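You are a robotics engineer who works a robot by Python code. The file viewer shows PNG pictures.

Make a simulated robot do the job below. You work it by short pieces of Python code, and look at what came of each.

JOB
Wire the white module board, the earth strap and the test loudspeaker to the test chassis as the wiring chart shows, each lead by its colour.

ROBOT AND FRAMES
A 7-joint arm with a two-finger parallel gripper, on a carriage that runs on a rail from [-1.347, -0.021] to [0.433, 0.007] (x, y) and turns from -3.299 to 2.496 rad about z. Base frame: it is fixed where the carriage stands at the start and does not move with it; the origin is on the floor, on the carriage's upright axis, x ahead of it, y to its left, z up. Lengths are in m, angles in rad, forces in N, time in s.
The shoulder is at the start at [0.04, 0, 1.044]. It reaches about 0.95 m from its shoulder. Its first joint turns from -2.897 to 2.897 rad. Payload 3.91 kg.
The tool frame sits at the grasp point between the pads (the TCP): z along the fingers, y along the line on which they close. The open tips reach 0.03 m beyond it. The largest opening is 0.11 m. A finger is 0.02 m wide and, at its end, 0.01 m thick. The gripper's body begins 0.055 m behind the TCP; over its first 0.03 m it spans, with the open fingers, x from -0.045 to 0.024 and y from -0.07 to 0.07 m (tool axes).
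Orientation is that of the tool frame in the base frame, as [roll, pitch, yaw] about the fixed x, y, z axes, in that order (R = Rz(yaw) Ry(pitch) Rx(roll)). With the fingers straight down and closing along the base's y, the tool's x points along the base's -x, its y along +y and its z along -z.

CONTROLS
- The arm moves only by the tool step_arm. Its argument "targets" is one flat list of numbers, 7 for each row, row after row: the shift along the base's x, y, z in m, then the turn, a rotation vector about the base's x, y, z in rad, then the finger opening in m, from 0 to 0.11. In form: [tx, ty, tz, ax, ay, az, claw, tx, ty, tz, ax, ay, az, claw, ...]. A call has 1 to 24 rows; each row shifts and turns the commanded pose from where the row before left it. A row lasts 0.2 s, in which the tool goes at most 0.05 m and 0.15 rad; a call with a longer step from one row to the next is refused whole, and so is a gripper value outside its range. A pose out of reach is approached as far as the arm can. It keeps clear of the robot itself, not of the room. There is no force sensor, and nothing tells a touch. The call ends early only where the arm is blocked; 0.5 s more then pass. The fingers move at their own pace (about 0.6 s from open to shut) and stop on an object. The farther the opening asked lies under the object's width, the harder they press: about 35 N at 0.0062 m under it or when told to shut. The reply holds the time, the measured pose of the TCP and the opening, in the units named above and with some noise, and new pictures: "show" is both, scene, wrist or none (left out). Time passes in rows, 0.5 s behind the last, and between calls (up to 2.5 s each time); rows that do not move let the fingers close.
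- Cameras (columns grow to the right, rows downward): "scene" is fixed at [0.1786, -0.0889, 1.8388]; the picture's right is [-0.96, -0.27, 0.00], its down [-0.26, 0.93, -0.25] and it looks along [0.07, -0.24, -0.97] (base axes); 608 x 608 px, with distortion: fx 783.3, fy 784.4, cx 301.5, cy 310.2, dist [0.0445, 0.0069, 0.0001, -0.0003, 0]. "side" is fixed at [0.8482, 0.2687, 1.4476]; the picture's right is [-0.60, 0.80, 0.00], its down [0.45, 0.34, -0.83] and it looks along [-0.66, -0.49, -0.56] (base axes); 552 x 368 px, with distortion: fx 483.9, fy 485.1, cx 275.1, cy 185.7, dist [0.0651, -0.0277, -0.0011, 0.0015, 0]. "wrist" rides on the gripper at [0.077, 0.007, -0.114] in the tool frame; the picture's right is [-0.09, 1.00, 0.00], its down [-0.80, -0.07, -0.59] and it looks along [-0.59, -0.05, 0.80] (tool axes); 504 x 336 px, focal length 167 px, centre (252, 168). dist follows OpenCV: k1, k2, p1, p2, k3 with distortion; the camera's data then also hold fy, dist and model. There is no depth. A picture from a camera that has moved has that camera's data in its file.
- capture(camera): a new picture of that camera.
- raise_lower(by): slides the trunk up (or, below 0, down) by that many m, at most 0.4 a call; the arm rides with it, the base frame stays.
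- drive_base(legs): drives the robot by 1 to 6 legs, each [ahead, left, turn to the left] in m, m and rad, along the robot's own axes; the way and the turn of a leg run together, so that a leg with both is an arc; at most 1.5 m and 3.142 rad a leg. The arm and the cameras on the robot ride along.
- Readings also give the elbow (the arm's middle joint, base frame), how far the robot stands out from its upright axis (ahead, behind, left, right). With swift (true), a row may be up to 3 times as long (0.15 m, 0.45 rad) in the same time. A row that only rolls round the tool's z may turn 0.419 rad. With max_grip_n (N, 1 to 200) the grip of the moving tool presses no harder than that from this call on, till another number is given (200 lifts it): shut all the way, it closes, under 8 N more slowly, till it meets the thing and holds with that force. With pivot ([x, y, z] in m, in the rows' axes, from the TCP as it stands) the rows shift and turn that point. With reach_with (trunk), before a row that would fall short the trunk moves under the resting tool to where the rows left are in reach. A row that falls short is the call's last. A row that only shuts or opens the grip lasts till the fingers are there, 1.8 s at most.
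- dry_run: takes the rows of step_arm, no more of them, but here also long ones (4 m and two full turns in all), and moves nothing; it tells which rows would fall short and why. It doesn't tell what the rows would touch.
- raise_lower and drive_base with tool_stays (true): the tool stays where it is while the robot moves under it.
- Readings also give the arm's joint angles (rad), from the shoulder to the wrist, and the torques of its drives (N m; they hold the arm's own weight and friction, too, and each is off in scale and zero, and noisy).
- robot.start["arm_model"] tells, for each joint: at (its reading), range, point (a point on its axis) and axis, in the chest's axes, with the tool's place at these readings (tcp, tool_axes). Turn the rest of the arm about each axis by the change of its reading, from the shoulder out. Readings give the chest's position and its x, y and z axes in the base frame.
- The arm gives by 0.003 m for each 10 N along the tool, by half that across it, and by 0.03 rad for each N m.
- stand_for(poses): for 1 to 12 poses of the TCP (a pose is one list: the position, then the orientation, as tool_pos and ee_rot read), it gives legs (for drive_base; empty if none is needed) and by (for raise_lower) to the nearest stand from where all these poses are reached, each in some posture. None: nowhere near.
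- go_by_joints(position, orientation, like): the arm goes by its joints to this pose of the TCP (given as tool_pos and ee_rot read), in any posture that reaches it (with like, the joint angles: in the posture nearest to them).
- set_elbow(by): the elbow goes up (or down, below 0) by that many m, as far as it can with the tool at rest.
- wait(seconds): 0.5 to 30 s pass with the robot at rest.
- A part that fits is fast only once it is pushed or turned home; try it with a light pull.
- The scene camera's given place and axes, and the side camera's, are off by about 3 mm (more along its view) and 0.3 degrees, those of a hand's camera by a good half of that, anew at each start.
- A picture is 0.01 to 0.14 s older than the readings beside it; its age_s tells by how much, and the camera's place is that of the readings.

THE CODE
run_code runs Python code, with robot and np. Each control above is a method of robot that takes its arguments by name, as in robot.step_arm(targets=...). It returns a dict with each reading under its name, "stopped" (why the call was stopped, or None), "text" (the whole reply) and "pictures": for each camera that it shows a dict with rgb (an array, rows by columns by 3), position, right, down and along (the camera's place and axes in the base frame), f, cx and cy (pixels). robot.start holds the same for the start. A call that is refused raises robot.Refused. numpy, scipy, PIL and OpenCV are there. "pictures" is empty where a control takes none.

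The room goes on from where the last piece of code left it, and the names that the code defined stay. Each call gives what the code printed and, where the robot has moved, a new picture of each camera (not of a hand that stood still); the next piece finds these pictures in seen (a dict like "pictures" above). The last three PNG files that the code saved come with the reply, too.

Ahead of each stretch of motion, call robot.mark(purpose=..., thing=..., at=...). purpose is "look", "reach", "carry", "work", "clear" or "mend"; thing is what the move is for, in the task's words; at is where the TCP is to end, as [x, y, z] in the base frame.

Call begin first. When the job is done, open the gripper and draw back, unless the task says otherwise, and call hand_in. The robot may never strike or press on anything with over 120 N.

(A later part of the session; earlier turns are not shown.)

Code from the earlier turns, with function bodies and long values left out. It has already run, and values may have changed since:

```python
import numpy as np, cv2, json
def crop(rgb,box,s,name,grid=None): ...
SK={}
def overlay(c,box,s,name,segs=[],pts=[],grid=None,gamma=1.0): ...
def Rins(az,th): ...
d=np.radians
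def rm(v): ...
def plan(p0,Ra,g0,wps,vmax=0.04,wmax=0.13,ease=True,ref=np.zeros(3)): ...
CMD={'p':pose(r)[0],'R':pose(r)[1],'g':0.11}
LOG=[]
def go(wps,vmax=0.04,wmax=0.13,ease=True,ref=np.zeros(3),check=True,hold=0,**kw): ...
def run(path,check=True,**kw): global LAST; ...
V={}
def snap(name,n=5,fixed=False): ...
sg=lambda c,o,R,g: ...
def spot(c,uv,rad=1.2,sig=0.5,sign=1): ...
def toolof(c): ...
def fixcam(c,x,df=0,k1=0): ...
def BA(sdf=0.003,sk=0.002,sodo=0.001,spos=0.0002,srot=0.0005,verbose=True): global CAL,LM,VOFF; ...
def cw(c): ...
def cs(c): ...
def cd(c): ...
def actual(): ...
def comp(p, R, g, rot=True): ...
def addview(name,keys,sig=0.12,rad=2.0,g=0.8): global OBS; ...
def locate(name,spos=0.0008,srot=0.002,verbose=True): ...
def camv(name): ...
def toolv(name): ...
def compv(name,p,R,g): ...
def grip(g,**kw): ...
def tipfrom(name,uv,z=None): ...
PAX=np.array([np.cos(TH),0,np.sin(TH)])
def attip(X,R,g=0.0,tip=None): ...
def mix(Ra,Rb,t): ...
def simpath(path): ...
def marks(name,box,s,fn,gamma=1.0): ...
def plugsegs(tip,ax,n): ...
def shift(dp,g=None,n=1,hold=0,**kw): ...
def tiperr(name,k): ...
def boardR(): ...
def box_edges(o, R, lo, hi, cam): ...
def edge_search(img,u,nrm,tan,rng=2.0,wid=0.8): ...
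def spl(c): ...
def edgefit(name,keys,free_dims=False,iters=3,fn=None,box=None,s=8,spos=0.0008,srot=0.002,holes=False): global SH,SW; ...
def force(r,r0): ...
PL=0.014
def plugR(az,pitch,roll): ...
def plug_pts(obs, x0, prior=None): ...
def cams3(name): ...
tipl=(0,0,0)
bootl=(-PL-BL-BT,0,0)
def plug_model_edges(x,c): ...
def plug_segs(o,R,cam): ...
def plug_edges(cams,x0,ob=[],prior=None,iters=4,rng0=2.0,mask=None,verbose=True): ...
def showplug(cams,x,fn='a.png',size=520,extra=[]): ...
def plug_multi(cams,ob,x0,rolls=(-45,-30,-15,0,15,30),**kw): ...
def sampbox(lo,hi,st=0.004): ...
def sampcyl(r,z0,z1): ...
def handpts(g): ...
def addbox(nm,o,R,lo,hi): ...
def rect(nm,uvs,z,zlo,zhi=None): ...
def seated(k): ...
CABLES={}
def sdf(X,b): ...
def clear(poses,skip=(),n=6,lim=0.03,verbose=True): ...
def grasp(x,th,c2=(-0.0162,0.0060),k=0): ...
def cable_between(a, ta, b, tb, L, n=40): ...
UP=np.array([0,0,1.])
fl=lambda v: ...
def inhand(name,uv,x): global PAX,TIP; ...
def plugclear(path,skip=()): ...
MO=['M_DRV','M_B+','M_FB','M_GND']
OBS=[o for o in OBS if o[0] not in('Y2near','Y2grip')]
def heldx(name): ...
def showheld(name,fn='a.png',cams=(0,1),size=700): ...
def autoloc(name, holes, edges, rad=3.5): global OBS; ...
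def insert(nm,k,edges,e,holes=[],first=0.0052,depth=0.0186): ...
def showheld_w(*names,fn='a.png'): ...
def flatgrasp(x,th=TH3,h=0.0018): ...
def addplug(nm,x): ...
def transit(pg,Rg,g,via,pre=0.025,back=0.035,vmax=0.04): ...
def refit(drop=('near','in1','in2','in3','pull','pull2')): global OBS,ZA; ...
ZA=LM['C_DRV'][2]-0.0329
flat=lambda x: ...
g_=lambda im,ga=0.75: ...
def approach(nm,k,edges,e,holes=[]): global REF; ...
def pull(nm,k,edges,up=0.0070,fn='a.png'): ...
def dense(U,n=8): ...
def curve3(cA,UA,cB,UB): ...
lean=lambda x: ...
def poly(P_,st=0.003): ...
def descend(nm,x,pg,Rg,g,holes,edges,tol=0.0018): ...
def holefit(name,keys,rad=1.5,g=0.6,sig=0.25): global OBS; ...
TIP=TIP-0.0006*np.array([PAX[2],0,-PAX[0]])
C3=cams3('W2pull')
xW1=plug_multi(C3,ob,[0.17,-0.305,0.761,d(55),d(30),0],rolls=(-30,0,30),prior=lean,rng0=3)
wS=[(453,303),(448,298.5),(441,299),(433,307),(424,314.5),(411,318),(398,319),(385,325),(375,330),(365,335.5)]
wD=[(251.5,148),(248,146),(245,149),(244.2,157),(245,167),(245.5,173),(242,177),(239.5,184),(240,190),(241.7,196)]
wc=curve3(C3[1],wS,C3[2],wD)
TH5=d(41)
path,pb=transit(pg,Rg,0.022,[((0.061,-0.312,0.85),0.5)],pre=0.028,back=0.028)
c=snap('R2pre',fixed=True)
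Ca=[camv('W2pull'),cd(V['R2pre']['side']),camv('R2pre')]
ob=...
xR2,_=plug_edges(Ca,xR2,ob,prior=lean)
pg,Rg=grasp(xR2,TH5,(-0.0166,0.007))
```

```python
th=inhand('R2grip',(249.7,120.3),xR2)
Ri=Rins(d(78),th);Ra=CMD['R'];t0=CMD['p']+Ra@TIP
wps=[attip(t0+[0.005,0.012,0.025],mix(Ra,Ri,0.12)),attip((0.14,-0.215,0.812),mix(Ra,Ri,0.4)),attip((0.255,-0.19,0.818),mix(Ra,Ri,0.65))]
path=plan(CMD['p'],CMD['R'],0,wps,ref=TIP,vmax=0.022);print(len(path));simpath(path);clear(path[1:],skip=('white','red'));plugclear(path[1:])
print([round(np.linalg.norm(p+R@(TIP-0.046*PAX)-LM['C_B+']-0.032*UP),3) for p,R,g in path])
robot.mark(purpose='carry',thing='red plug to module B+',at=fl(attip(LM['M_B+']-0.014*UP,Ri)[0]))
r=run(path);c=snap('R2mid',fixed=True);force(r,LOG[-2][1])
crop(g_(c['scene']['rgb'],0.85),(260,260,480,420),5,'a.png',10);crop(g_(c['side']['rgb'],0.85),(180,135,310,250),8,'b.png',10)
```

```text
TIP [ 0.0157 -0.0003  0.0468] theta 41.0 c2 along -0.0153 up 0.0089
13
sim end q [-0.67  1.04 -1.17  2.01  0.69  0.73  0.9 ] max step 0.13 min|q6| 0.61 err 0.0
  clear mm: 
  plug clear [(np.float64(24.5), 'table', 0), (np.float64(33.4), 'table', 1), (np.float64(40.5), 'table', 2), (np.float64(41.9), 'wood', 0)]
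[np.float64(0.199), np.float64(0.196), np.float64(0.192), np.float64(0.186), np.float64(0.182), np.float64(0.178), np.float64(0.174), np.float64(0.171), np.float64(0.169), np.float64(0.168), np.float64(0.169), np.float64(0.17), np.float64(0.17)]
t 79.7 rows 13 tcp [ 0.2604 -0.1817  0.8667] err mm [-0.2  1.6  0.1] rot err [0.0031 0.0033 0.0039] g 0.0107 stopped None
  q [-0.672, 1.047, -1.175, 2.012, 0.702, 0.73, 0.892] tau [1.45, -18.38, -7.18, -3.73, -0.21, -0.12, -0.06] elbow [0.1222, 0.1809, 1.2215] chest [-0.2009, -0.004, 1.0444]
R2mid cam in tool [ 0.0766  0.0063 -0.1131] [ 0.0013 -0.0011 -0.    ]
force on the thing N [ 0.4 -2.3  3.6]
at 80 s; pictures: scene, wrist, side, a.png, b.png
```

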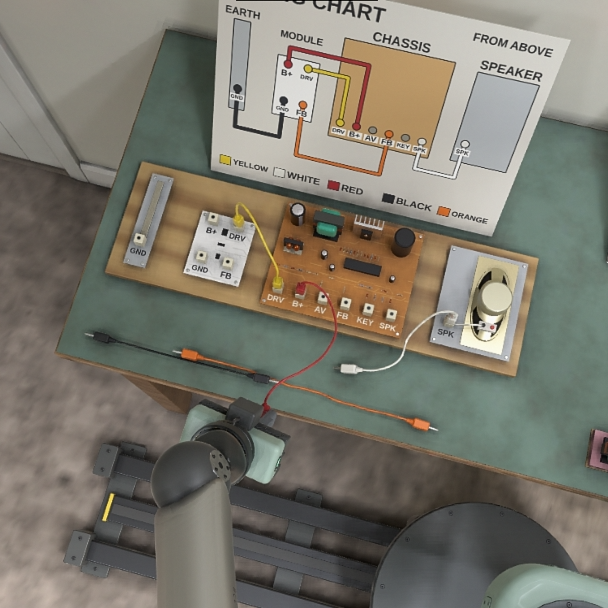

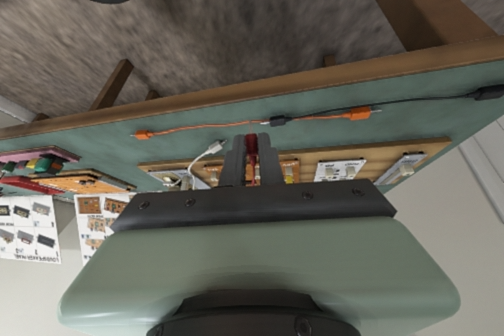

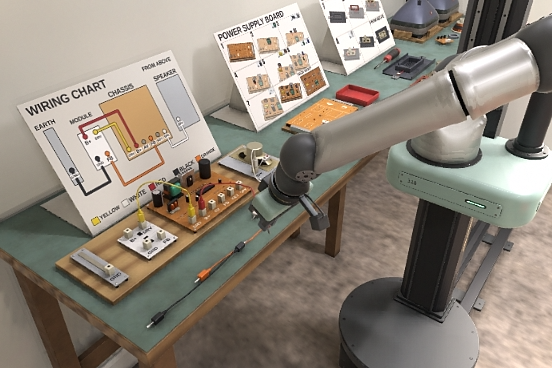

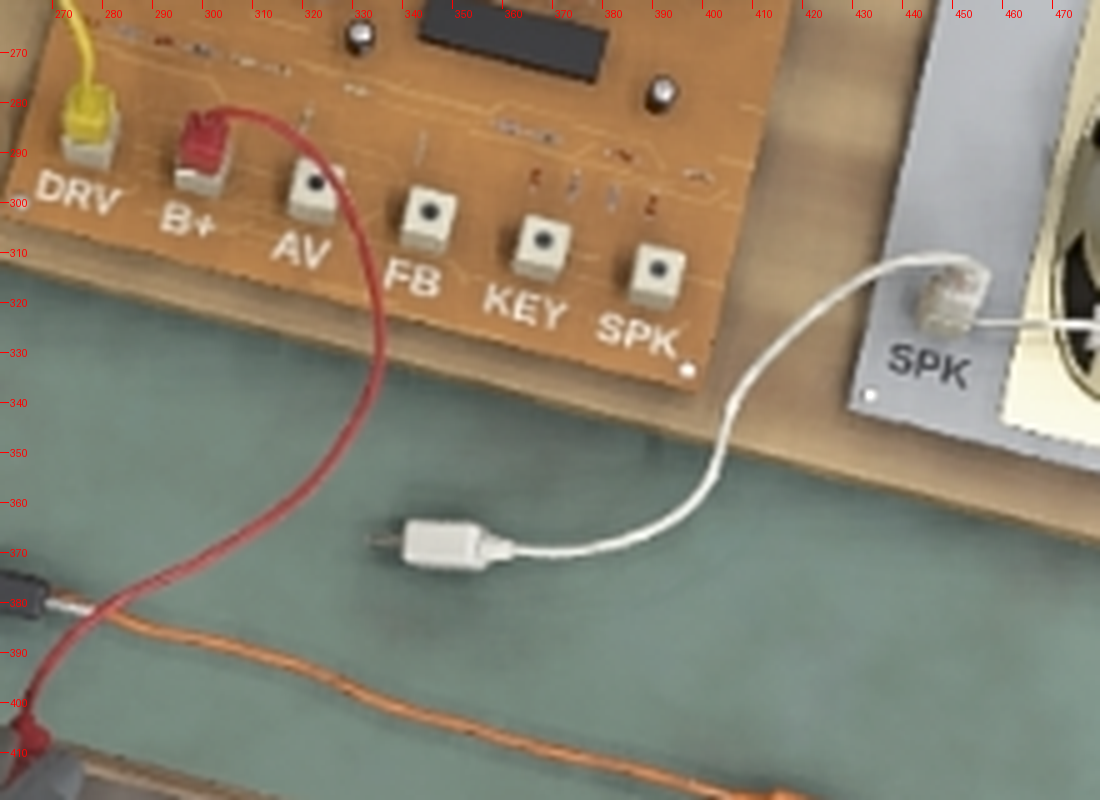

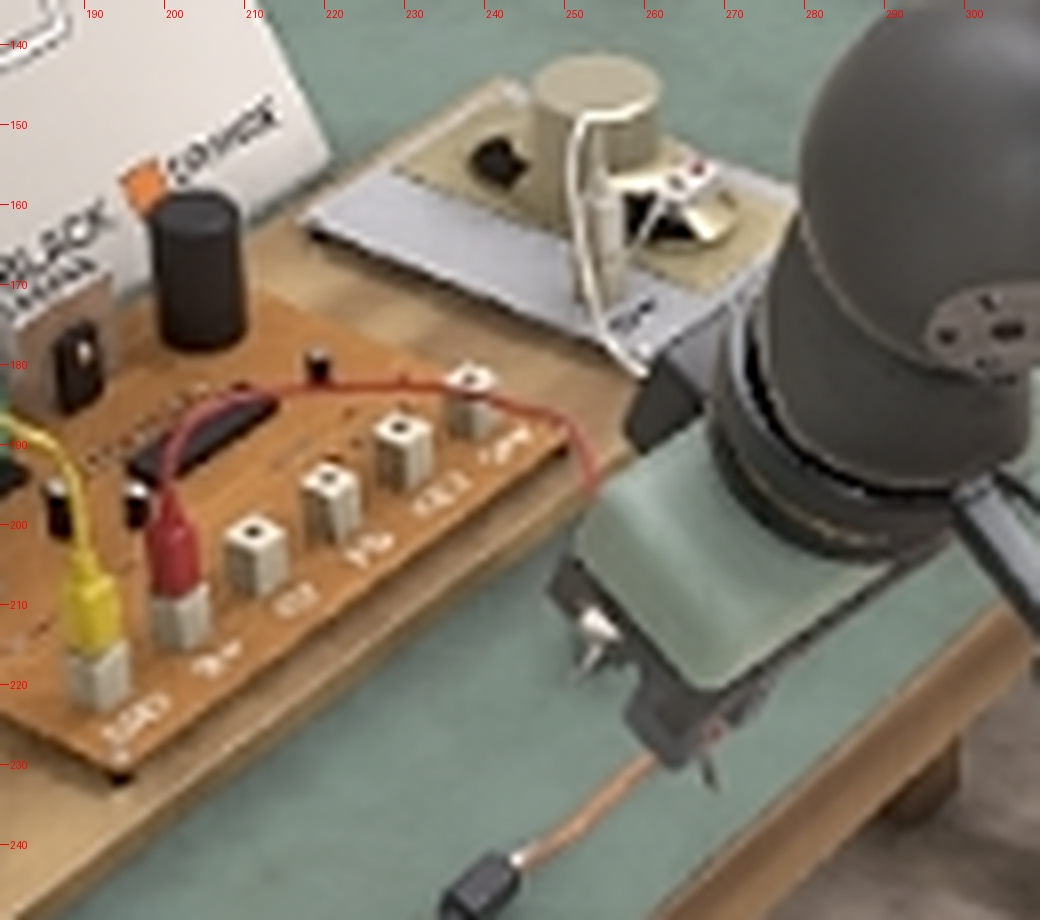

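```python
Ra=CMD['R'];s=LM['M_B+'];Ri=Rins(d(72),th);CABLES.pop('red');CABLES.pop('white')
clear([attip(s-0.014*UP,Ri,0.021)],skip=('M_B+',))
wps=[attip((0.345,-0.255,0.828),mix(Ra,Ri,0.45)),attip((0.402,-0.36,0.83),mix(Ra,Ri,0.9)),attip(s+[0.001,0.0005,0.015],Ri)]
path=plan(CMD['p'],CMD['R'],0,wps,ref=TIP,vmax=0.03);print(len(path));simpath(path);clear(path[1:]);plugclear(path[1:])
print([float(round(np.linalg.norm(p+R@(TIP-0.046*PAX)-LM['C_B+']-0.032*UP),3)) for p,R,g in path])
r=run(path);c=snap('R2hov',fixed=True)
overlay(cw(c),(60,20,400,190),4,'b.png',pts=[LM[k] for k in SK],grid=10)
autoloc('R2hov',['M_FB','M_GND'],MO);e=tiperr('R2hov','M_B+');showheld('R2hov')
```

```text
clear mm: f-/plug@M_DRV 11.3@0, f-/M_DRV 16.4@0, f+/mod 18.6@0, f-/mod 18.6@0, f-/yellow 22.0@0, f-/M_GND 25.9@0
12
sim end q [-0.08  1.53 -1.33  1.03  0.59  0.99  1.28] max step 0.11 min|q6| 0.75 err 0.0
  clear mm: f-/plug@M_DRV 20.2@10, f-/yellow 22.7@10
  plug clear [(np.float64(13.3), 'M_B+', 10), (np.float64(17.7), 'M_B+', 9), (np.float64(25.8), 'plug@M_DRV', 10), (np.float64(26.6), 'plug@M_DRV', 9)]
[0.165, 0.159, 0.153, 0.149, 0.146, 0.146, 0.149, 0.152, 0.153, 0.157, 0.163, 0.167]
t 83.3 rows 12 tcp [ 0.4134 -0.4218  0.855 ] err mm [-0.6  0.5 -0.9] rot err [-0.0022 -0.0032  0.0026] g 0.0107 stopped None
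  q [-0.075, 1.522, -1.312, 1.03, 0.56, 0.979, 1.297] tau [0.63, -27.17, -8.13, -2.21, -0.66, -0.16, -0.09] elbow [0.2209, -0.0134, 1.0531] chest [-0.2025, -0.0028, 1.0459]
R2hov cam in tool [ 0.0759  0.007  -0.1149] [ 0.0036 -0.0005  0.0009]
R2hov offset [ 0.7 -0.6  0.2 -0.2 -1.1  0.1] rms px 0.09 2
R2hov edges 120 med|r| 0.15 offset [ 0.9 -0.2 -0.2  0.1 -1.5  1.3] dims [12.3  17.61]
R2hov tip-socket mm [ 1.82  0.59 15.32] axis [ 0.0012 -0.0011 -1.    ]
at 83 s; pictures: scene, wrist, side, b.png, a.png
```

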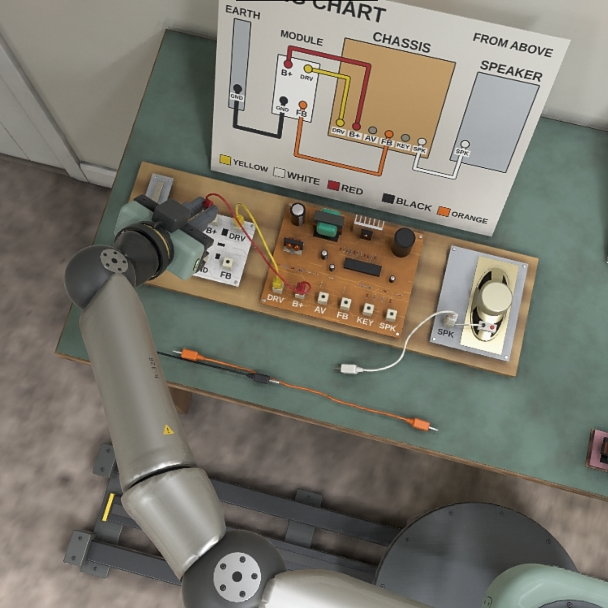

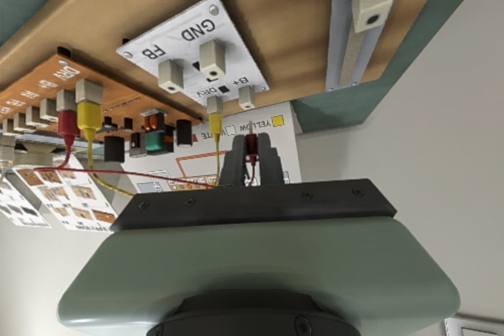

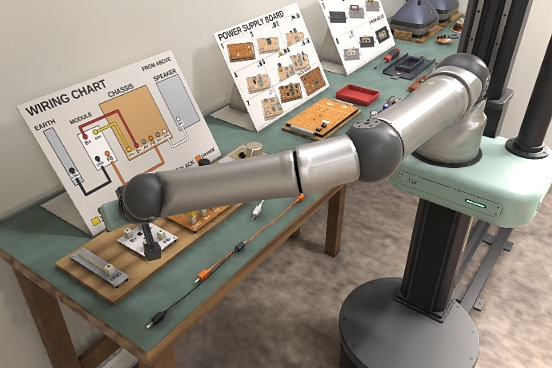

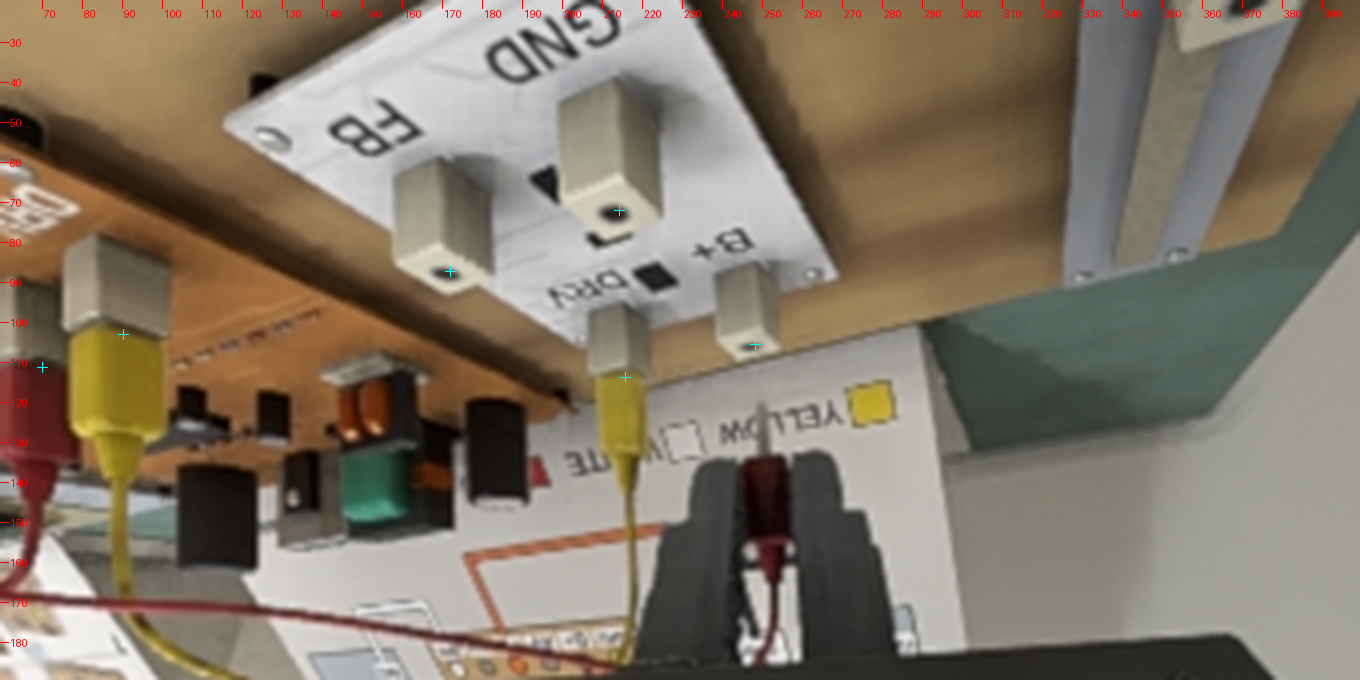

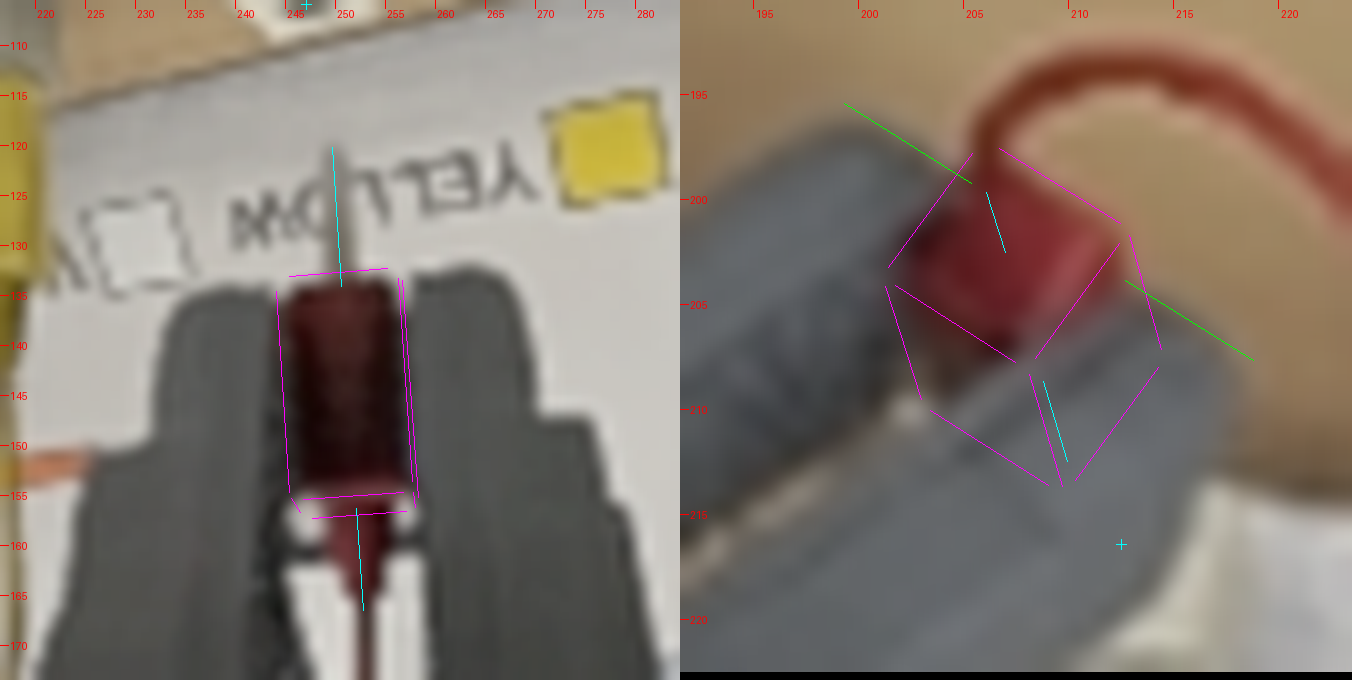

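```python
THING='red plug into module B+';ED=['M_B+','M_DRV','M_FB','M_GND','C_DRV']
e=approach('R2','M_B+',ED,e)
if np.linalg.norm(e[:2])<0.0012: insert('R2','M_B+',ED[1:],e,depth=0.0195)
else: showheld('R2near')
```

```text
t 83.9 rows 2 tcp [ 0.4122 -0.4225  0.8423] err mm [ 0.1  0.4 -0.8] rot err [-0.0034 -0.0007  0.0013] g 0.0107 stopped None
  q [-0.079, 1.552, -1.328, 1.031, 0.595, 0.972, 1.293] tau [1.12, -27.45, -7.93, -2.08, -0.66, -0.13, -0.05] elbow [0.2196, -0.01, 1.0437] chest [-0.2016, -0.0036, 1.044]
R2near cam in tool [ 0.0781  0.0059 -0.1159] [0.0025 0.0005 0.0001]
R2near edges 144 med|r| 0.2 offset [ 1.   0.   1.5  2.9 -3.2  0.3] dims [12.43 17.34]
R2near tip-socket mm [0.13 0.4  2.08] axis [-0.0009 -0.0047 -1.    ]
t 84.8 rows 3 tcp [ 0.4111 -0.4221  0.8353] err mm [-0.9  1.2 -0.5] rot err [-0.0039 -0.0019  0.0008] g 0.0107 stopped None
  q [-0.075, 1.56, -1.326, 1.026, 0.593, 0.969, 1.302] tau [0.59, -24.75, -7.07, -2.56, -0.24, -0.06, -0.04] elbow [0.2221, -0.0113, 1.0385] chest [-0.2017, -0.0035, 1.0441]
force on the thing N [ 0.5  0.2 -2.7]
R2in1 cam in tool [ 0.076  0.008 -0.115] [ 0.0013 -0.0002 -0.0005]
R2in1 edges 120 med|r| 0.17 offset [-0.  -0.2  0.   1.2 -2.4  3. ] dims [12.4  17.55]
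R2in1 tip-socket mm [-0.01 -0.03 -4.18] axis [-0.0014 -0.0032 -1.    ]
t 86.1 rows 5 tcp [ 0.4117 -0.4222  0.828 ] err mm [-0.3  1.1  6.5] rot err [-0.0147  0.0003  0.0004] g 0.0107 stopped None
  q [-0.073, 1.581, -1.325, 1.016, 0.59, 0.963, 1.325] tau [0.62, -18.84, -1.88, -2.21, 1.4, 0.28, 0.02] elbow [0.2202, -0.0095, 1.0309] chest [-0.2031, -0.0029, 1.0442]
force on the thing N [  0.9  -0.4 -14. ]
R2in2 cam in tool [ 0.0788  0.0067 -0.1133] [-0.0002 -0.0018  0.001 ]
R2in2 edges 131 med|r| 0.2 offset [ 0.8  0.6  0.1  0.3 -0.7  4.7] dims [12.38 17.51]
R2in2 tip-socket mm [ -0.13  -0.12 -13.56] axis [-0.0035 -0.0146 -0.9999]
at 86 s; pictures: scene, wrist, side, a.png
```

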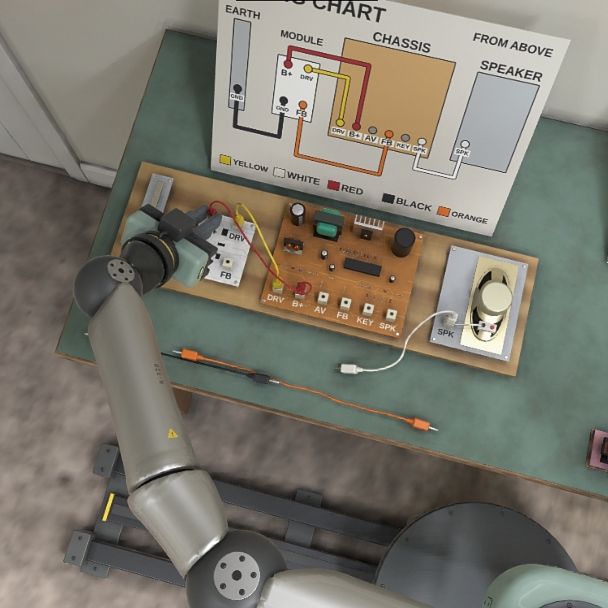

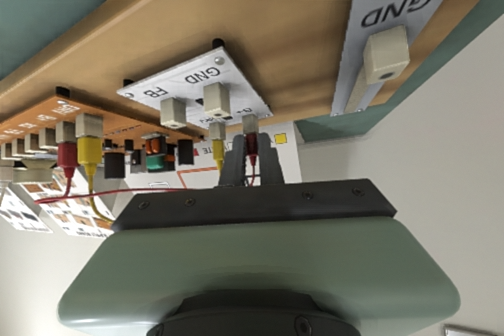

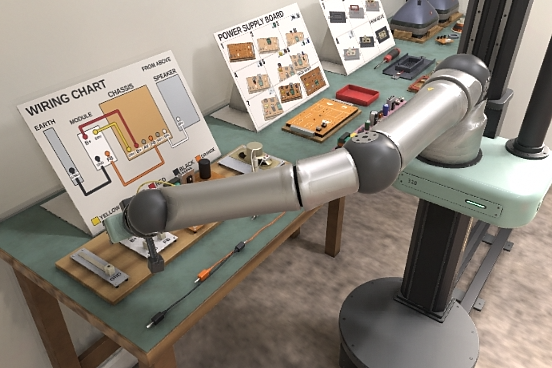

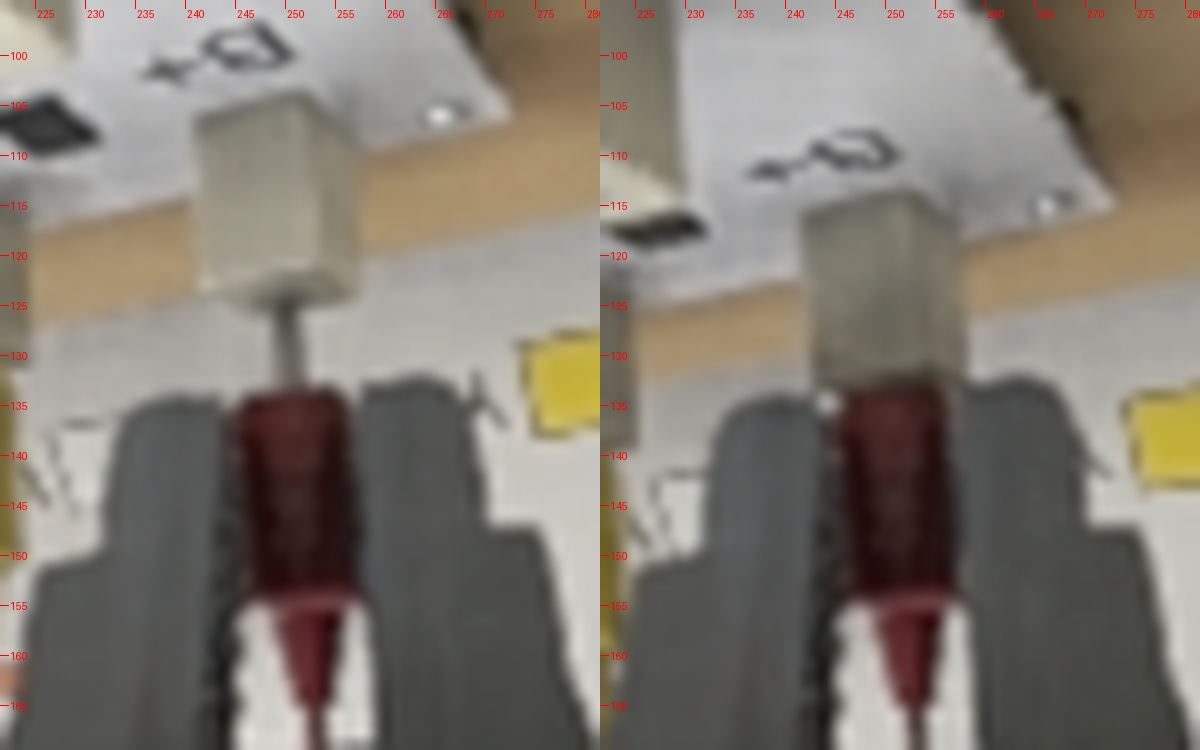

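```python
pull('R2','M_B+',ED[1:],up=0.0075)
cS=cs(V['R2mid']['scene']);cD=cd(V['R2mid']['side']);Ca=[cS,cD]
ob=[(cS,tipl,(84.6,333.2),.5),(cS,bootl,(115,340.7),.8),(cD,tipl,(146.6,326.7),.5),(cD,bootl,(165.5,311),.8)]
x=plug_pts(ob,[0.533,-0.244,ZA,0,0,0],flat);xK1,_=plug_edges(Ca,x,ob,prior=flat);showplug(Ca,xK1,'b.png')
CABLES['red']=poly([LM['C_B+']+0.032*UP,(0.252,-0.372,0.85),(0.265,-0.36,0.855),(0.3,-0.372,0.856),(0.35,-0.41,0.86),(0.385,-0.445,0.865),(0.403,-0.449,0.852),LM['M_B+']+0.032*UP])
pg,Rg=flatgrasp(xK1,h=0.002);clear([(pg,Rg,0.024)])
path,pb=transit(pg,Rg,0.024,[((0.465,-0.315,0.865),0.5)])
```

```text
t 86.9 rows 2 tcp [ 0.4116 -0.4226  0.8284] err mm [-0.4  0.7 -0.6] rot err [-0.0037 -0.0013  0.0001] g 0.0107 stopped None
  q [-0.073, 1.571, -1.318, 1.023, 0.593, 0.962, 1.312] tau [1.45, -28.82, -8.54, -2.53, -0.81, 0.06, -0.09] elbow [0.2168, -0.0114, 1.0361] chest [-0.2031, -0.0034, 1.0435]
force on the thing N [-0.5  0.9  1.8]
R2pull cam in tool [ 0.0781  0.0069 -0.1145] [ 0.003   0.0002 -0.0023]
R2pull edges 128 med|r| 0.16 offset [ 0.1 -0.5  0.5  0.5 -4.6 -0.2] dims [12.38 17.56]
R2pull tip-socket mm [ -0.     0.17 -13.49] axis [-0.001  -0.0026 -1.    ]
pts fit [ 0.5333 -0.2443  0.7656] [ 1.1 -0.   0. ] res [-0.9 -0.2  1.1  0.5 -0.4  0.3  0.6 -1.3  0.  -0.   0.  -0.1 -0.1  0. ]
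edge fit tip [ 0.5332 -0.2444  0.7654] az,pitch,roll [ 1.4 -0.2 -2.7] n 52 score 26.6 sd [0.3 0.3 0.2] [0.8 0.3 1.7]
  clear mm: f+/table 2.4@0, f-/table 2.4@0
17 rows
  clear mm: f+/plug@M_B+ 7.8@0, f-/plug@M_B+ 8.2@0, f+/red 13.6@0, f-/red 14.8@0, f-/plug@M_DRV 18.2@0, f+/table 25.3@16
sim end q [-0.04  1.09 -0.73  1.56  1.83  0.73  1.4 ] max step 0.15 min|q6| 0.73 err 0.0
every row is in reach
at 87 s; pictures: scene, wrist, side, a.png, b.png
```

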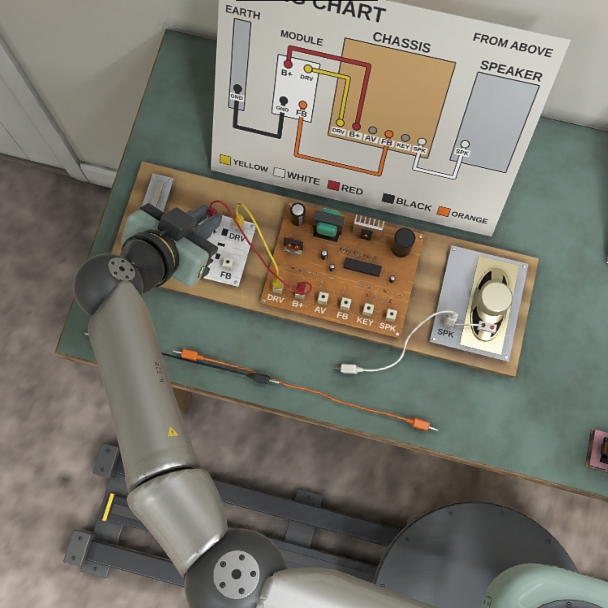

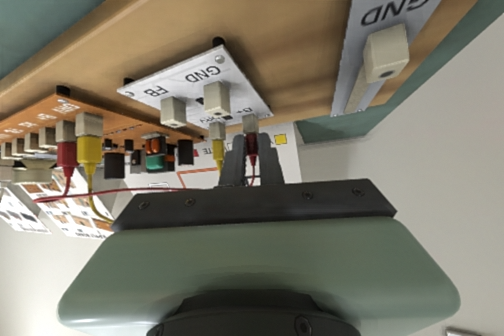

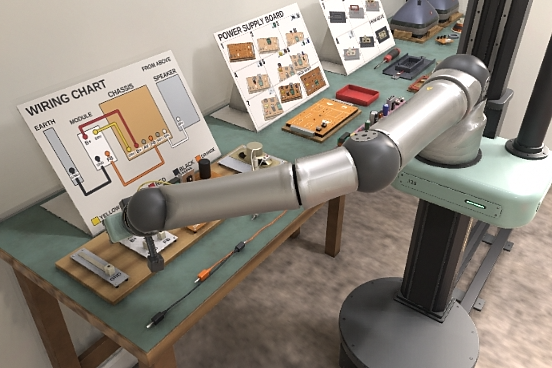

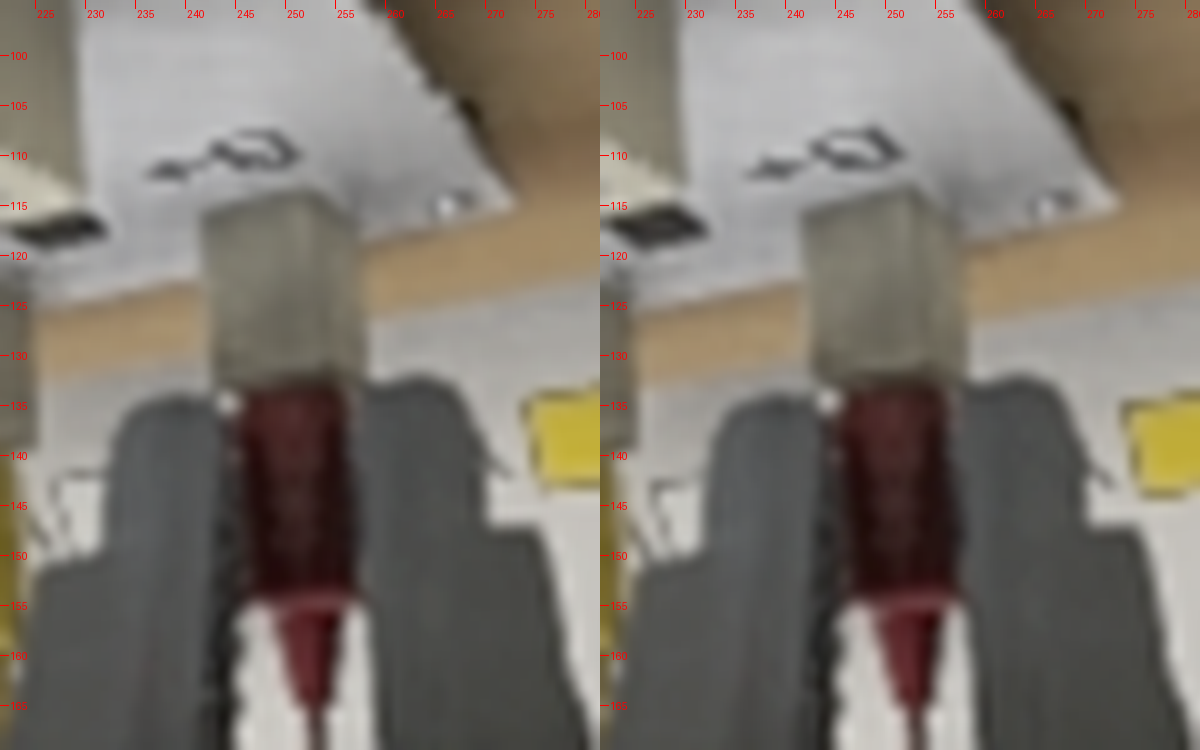

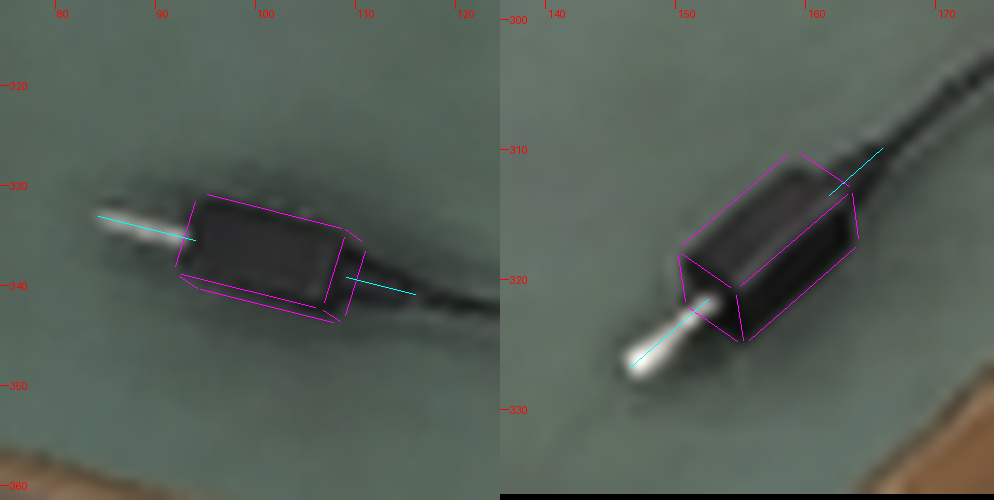

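```python
robot.mark(purpose='clear',thing='red plug in module B+',at=fl(pb))
r=grip(0.021)
robot.mark(purpose='reach',thing='black lead, plug for module GND',at=fl(pg))
r=run(path);c=snap('K1pre',fixed=True)
overlay(cw(c),(200,60,504,260),4,'a.png',pts=[LM[k] for k in SK],grid=10)
showplug([camv('K1pre')],xK1,'b.png',size=700)
```

```text
t 87.4 rows 1 tcp [ 0.4112 -0.4216  0.8294] err mm [-0.8  1.7  0.4] rot err [-0.0037 -0.0013  0.0001] g 0.0206 stopped None
  q [-0.072, 1.569, -1.318, 1.023, 0.592, 0.962, 1.311] tau [0.91, -27.32, -7.93, -2.7, -0.66, -0.01, -0.03] elbow [0.2202, -0.0118, 1.0323] chest [-0.2031, -0.0033, 1.0437]
t 91.2 rows 17 tcp [ 0.4835 -0.2446  0.813 ] err mm [-1.   0.9 -1.3] rot err [-0.0052  0.0011 -0.0047] g 0.0247 stopped None
  q [-0.04, 1.087, -0.723, 1.566, 1.834, 0.723, 1.391] tau [0.77, -25.06, -5.68, -6.33, 0.51, 0.38, -0.03] elbow [0.1901, -0.0153, 1.1959] chest [-0.2031, -0.0033, 1.0439]
K1pre cam in tool [ 0.0774  0.0065 -0.1151] [ 0.0021  0.0005 -0.0018]
at 91 s; pictures: scene, wrist, side, a.png, b.png
```

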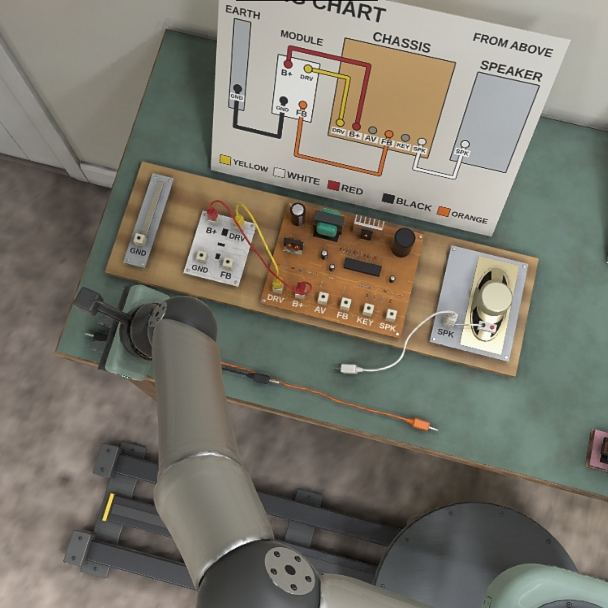

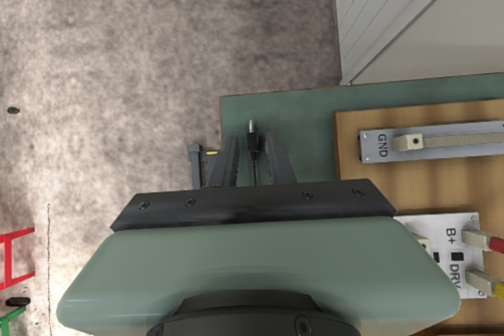

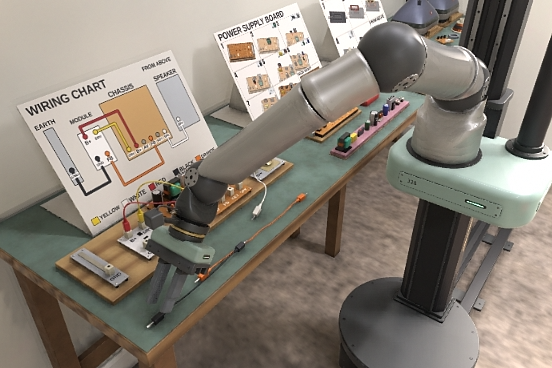

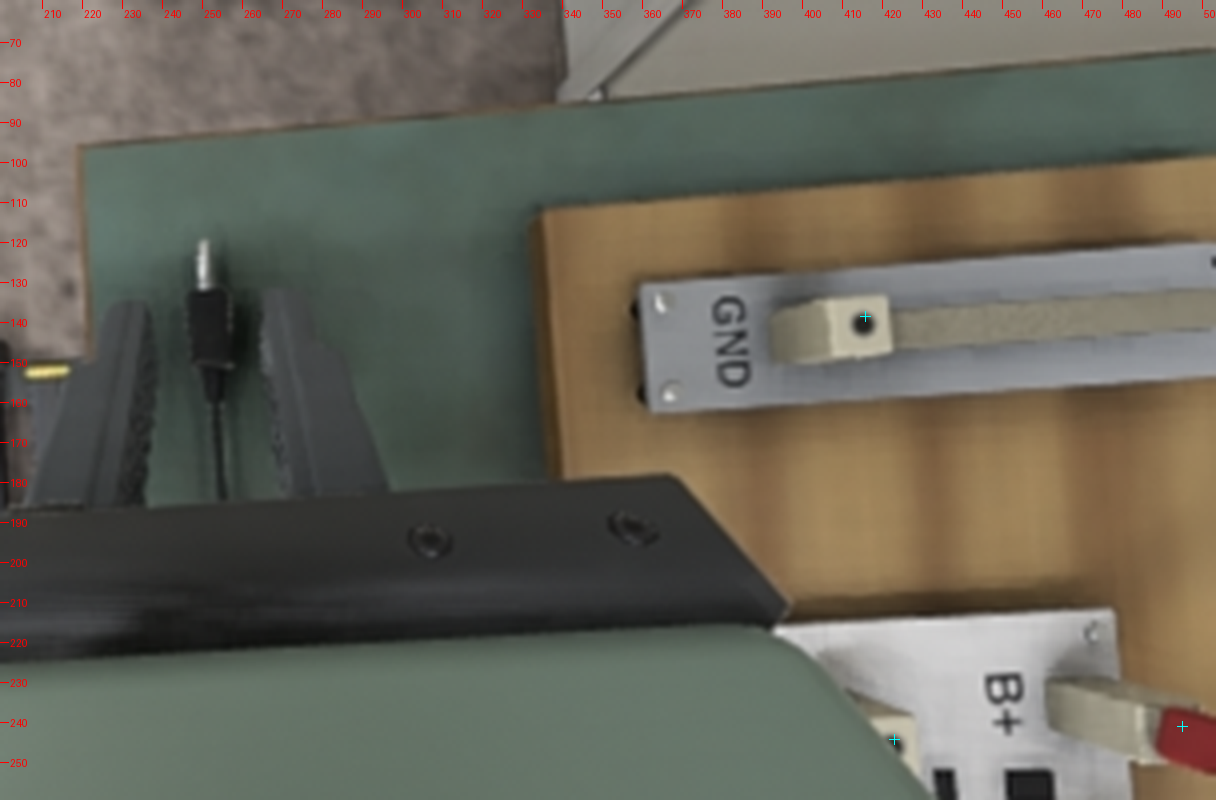

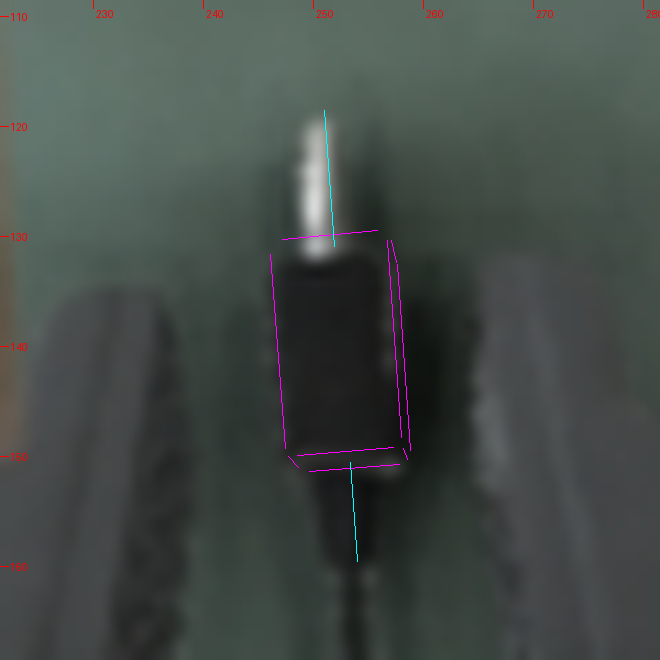

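```python
autoloc('K1pre',['E_GND'],[]);OBS.append(('K1pre','K1tip',np.array([250.5,119.2]),0.5));refit();edgefit('K1pre',['E_GND','M_B+'],holes=True)
ZA=LM['C_DRV'][2]-0.0329;ZT=ZA-0.006;print(ZA,LM['K1tip'])
c=camv('K1pre');ob=[(c,tipl,(250.5,119.2),.5),(c,bootl,(253.6,160.3),1)]
xK1,_=plug_edges([c],np.r_[xK1[:2],ZA,xK1[3],0,0],ob,prior=flat);showplug([c],xK1,'b.png')
pg,Rg=flatgrasp(xK1,h=0.002)
descend('K1',xK1,pg,Rg,0.023,['E_GND'],['E_GND','M_B+'],tol=0.002)
```

```text
K1pre offset [ 0.1 -1.3 -0.3 -1.1 -0.4  1. ] rms px 0.04 1
moved [-0.0001  0.0004  0.0003] cal [-0.   0.5  0.8 -0.2 -2.2  0.2  1.3  0.3] ZS 0.7987 tips z 0.7657 pitch 0.03214 worst (np.float64(0.66), 'drive')
K1pre edges 67 med|r| 0.17 offset [ 0.4 -1.  -0.5 -1.9 -0.3 -0.6] dims [12.46 17.7 ]
0.765752941728366 [ 0.53275162 -0.24403953  0.76587927]
edge fit tip [ 0.5331 -0.2443  0.7657] az,pitch,roll [ 2.2 -0.1 -0. ] n 22 score 10.7 sd [0.4 0.3 0.2] [0.8 0.3 1.1]
  clear mm: f+/table 2.6@0, f-/table 2.6@0
t 92.3 rows 3 tcp [ 0.4913 -0.245   0.7911] err mm [-0.1  0.2 -0.9] rot err [0.0002 0.0062 0.0052] g 0.0228 stopped None
  q [-0.023, 1.147, -0.716, 1.513, 1.855, 0.74, 1.379] tau [0.77, -26.35, -5.46, -5.61, 0.63, 0.35, 0.0] elbow [0.1942, -0.0223, 1.1737] chest [-0.2021, -0.0036, 1.046]
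K1down cam in tool [ 0.0768  0.0072 -0.1155] [0.0015 0.0004 0.0017]
K1down offset [-0.2 -0.9  0.1 -0.6  0.3  0.8] rms px 0.03 1
K1down edges 52 med|r| 0.12 offset [-0.1 -1.3 -0.4 -0.6 -0.2 -0.1] dims [12.64 17.41]
tool err mm [1.3 0.2 1. ]
t 92.9 rows 1 tcp [ 0.4913 -0.245   0.7912] err mm [-0.1  0.2 -0.8] rot err [0.0002 0.0062 0.0052] g 0.0108 stopped None
  q [-0.023, 1.147, -0.716, 1.513, 1.855, 0.74, 1.379] tau [1.06, -25.23, -5.65, -5.91, 0.51, 0.3, -0.01] elbow [0.1942, -0.0223, 1.1737] chest [-0.2021, -0.0036, 1.046]
K1grip cam in tool [ 0.0768  0.0072 -0.1155] [0.0015 0.0004 0.0017]
K1grip offset [-0.2 -0.9  0.2 -0.6  0.3  0.8] rms px 0.03 1
K1grip edges 52 med|r| 0.13 offset [-0.1 -1.3 -0.4 -0.6 -0.2 -0.1] dims [12.62 17.4 ]
at 93 s; pictures: scene, wrist, side, b.png, a.png
```

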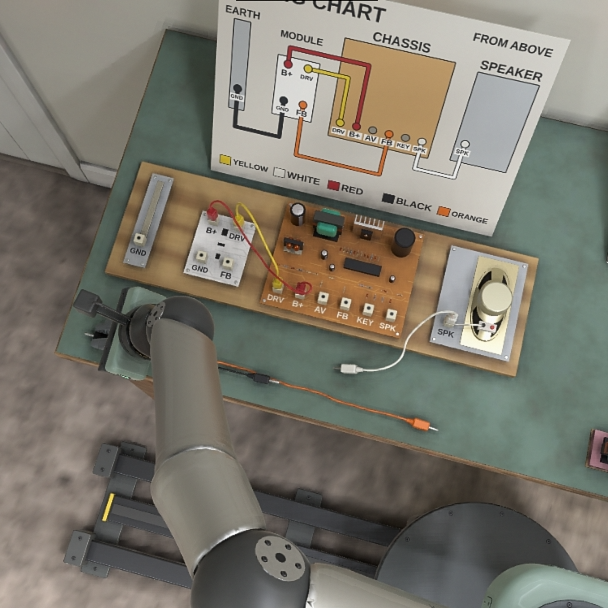

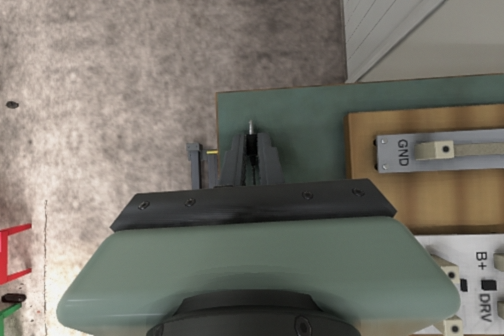

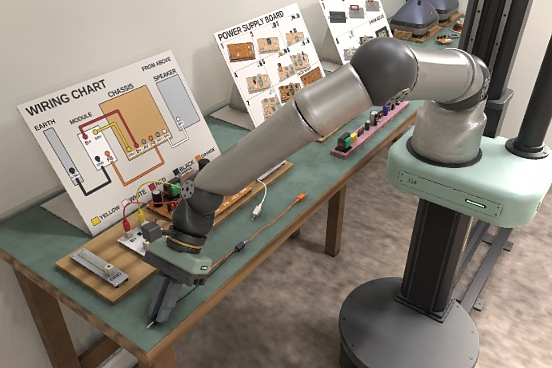

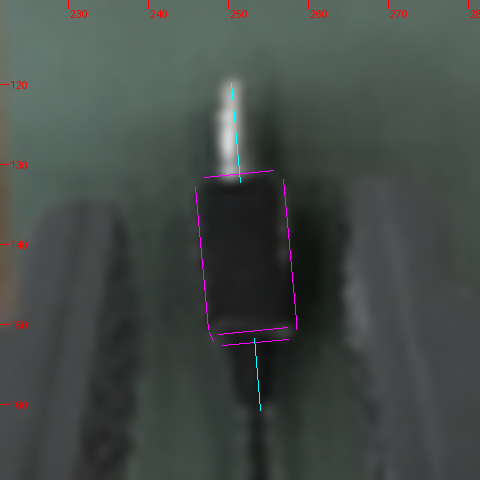

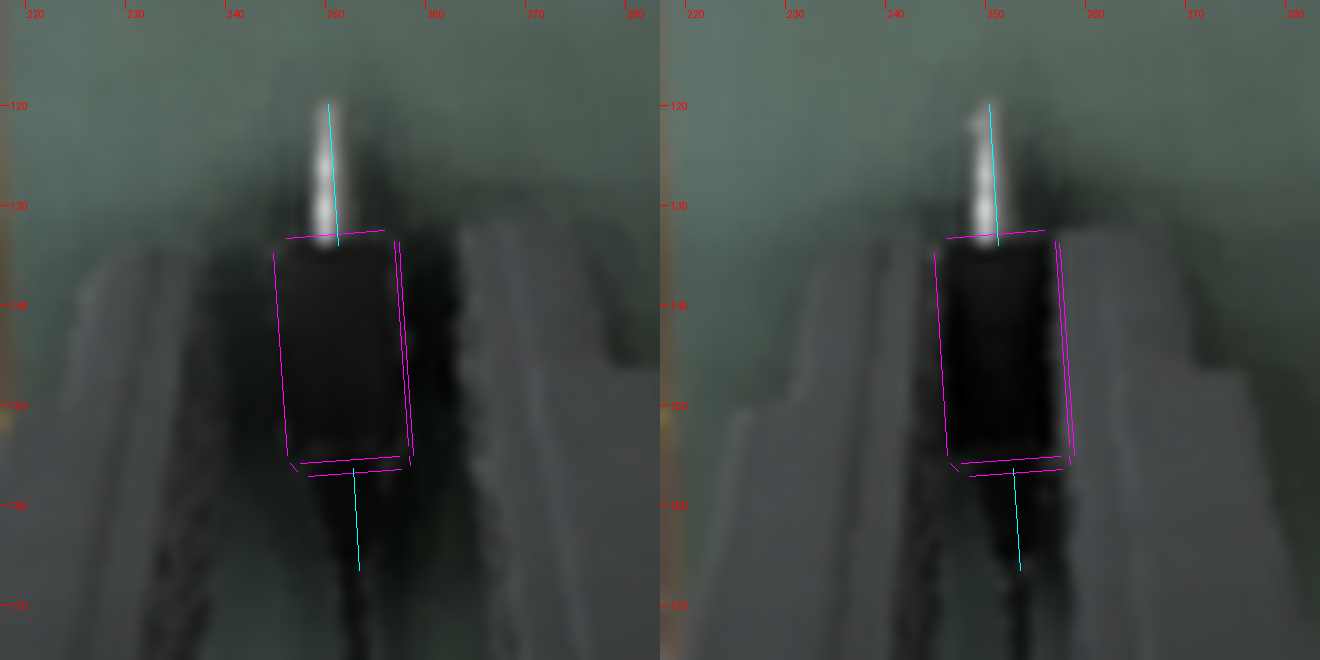

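```python
th=inhand('K1grip',(249.8,119.7),np.r_[xK1[:2],ZA,xK1[3],0,0])
Ri=Rins(d(85),th);Ra=CMD['R'];t0=CMD['p']+Ra@TIP;s=LM['M_GND'];clear([attip(s-0.014*UP,Ri,0.021)],skip=('M_GND',))
wps=[attip(t0+[-0.006,-0.001,0.024],mix(Ra,Ri,0.08)),attip((0.49,-0.275,0.822),mix(Ra,Ri,0.45)),attip((0.44,-0.335,0.824),mix(Ra,Ri,0.8)),attip(s+[0.0005,0.0003,0.014],Ri)]
path=plan(CMD['p'],CMD['R'],0,wps,ref=TIP,vmax=0.03);print(len(path));simpath(path);clear(path[1:]);plugclear(path[1:])
robot.mark(purpose='carry',thing='black plug to module GND',at=fl(attip(s-0.014*UP,Ri)[0]))
r=run(path);c=snap('K1hov',fixed=True)
overlay(cw(c),(60,20,400,190),4,'b.png',pts=[LM[k] for k in SK],grid=10)
ED=['M_GND','M_FB','E_GND','C_DRV','M_DRV'];autoloc('K1hov',[],ED);e=tiperr('K1hov','M_GND');showheld('K1hov')
```

```text
TIP [ 0.0165 -0.0002  0.0466] theta 37.8 c2 along -0.0153 up 0.0092
  clear mm: f-/M_FB 13.3@0, f+/mod 18.8@0, f-/mod 18.8@0
17
sim end q [-0.32  1.48 -1.28  1.38  0.59  0.68  1.13] max step 0.15 min|q6| 0.68 err 0.0
  clear mm: f+/M_GND 29.5@15, f-/M_GND 29.6@15
  plug clear [(np.float64(12.6), 'M_GND', 15), (np.float64(14.7), 'M_GND', 14), (np.float64(25.8), 'M_GND', 13), (np.float64(26.0), 'table', 0)]
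t 96.8 rows 17 tcp [ 0.4053 -0.3589  0.8536] err mm [-1.5  1.9 -0.6] rot err [0.0031 0.0026 0.0018] g 0.0108 stopped None
  q [-0.321, 1.47, -1.274, 1.389, 0.579, 0.677, 1.124] tau [0.58, -24.29, -9.09, -2.21, -0.41, -0.28, 0.03] elbow [0.2082, 0.0826, 1.0714] chest [-0.2021, -0.0045, 1.0429]
K1hov cam in tool [ 0.0769  0.0073 -0.1138] [ 0.0012 -0.0007  0.0006]
K1hov edges 105 med|r| 0.22 offset [-0.1  1.2  0.3  0.6 -4.5  0.7] dims [12.32 17.29]
K1hov tip-socket mm [ 0.29  1.57 14.49] axis [-0.003   0.0025 -1.    ]
at 97 s; pictures: scene, wrist, side, b.png, a.png
```

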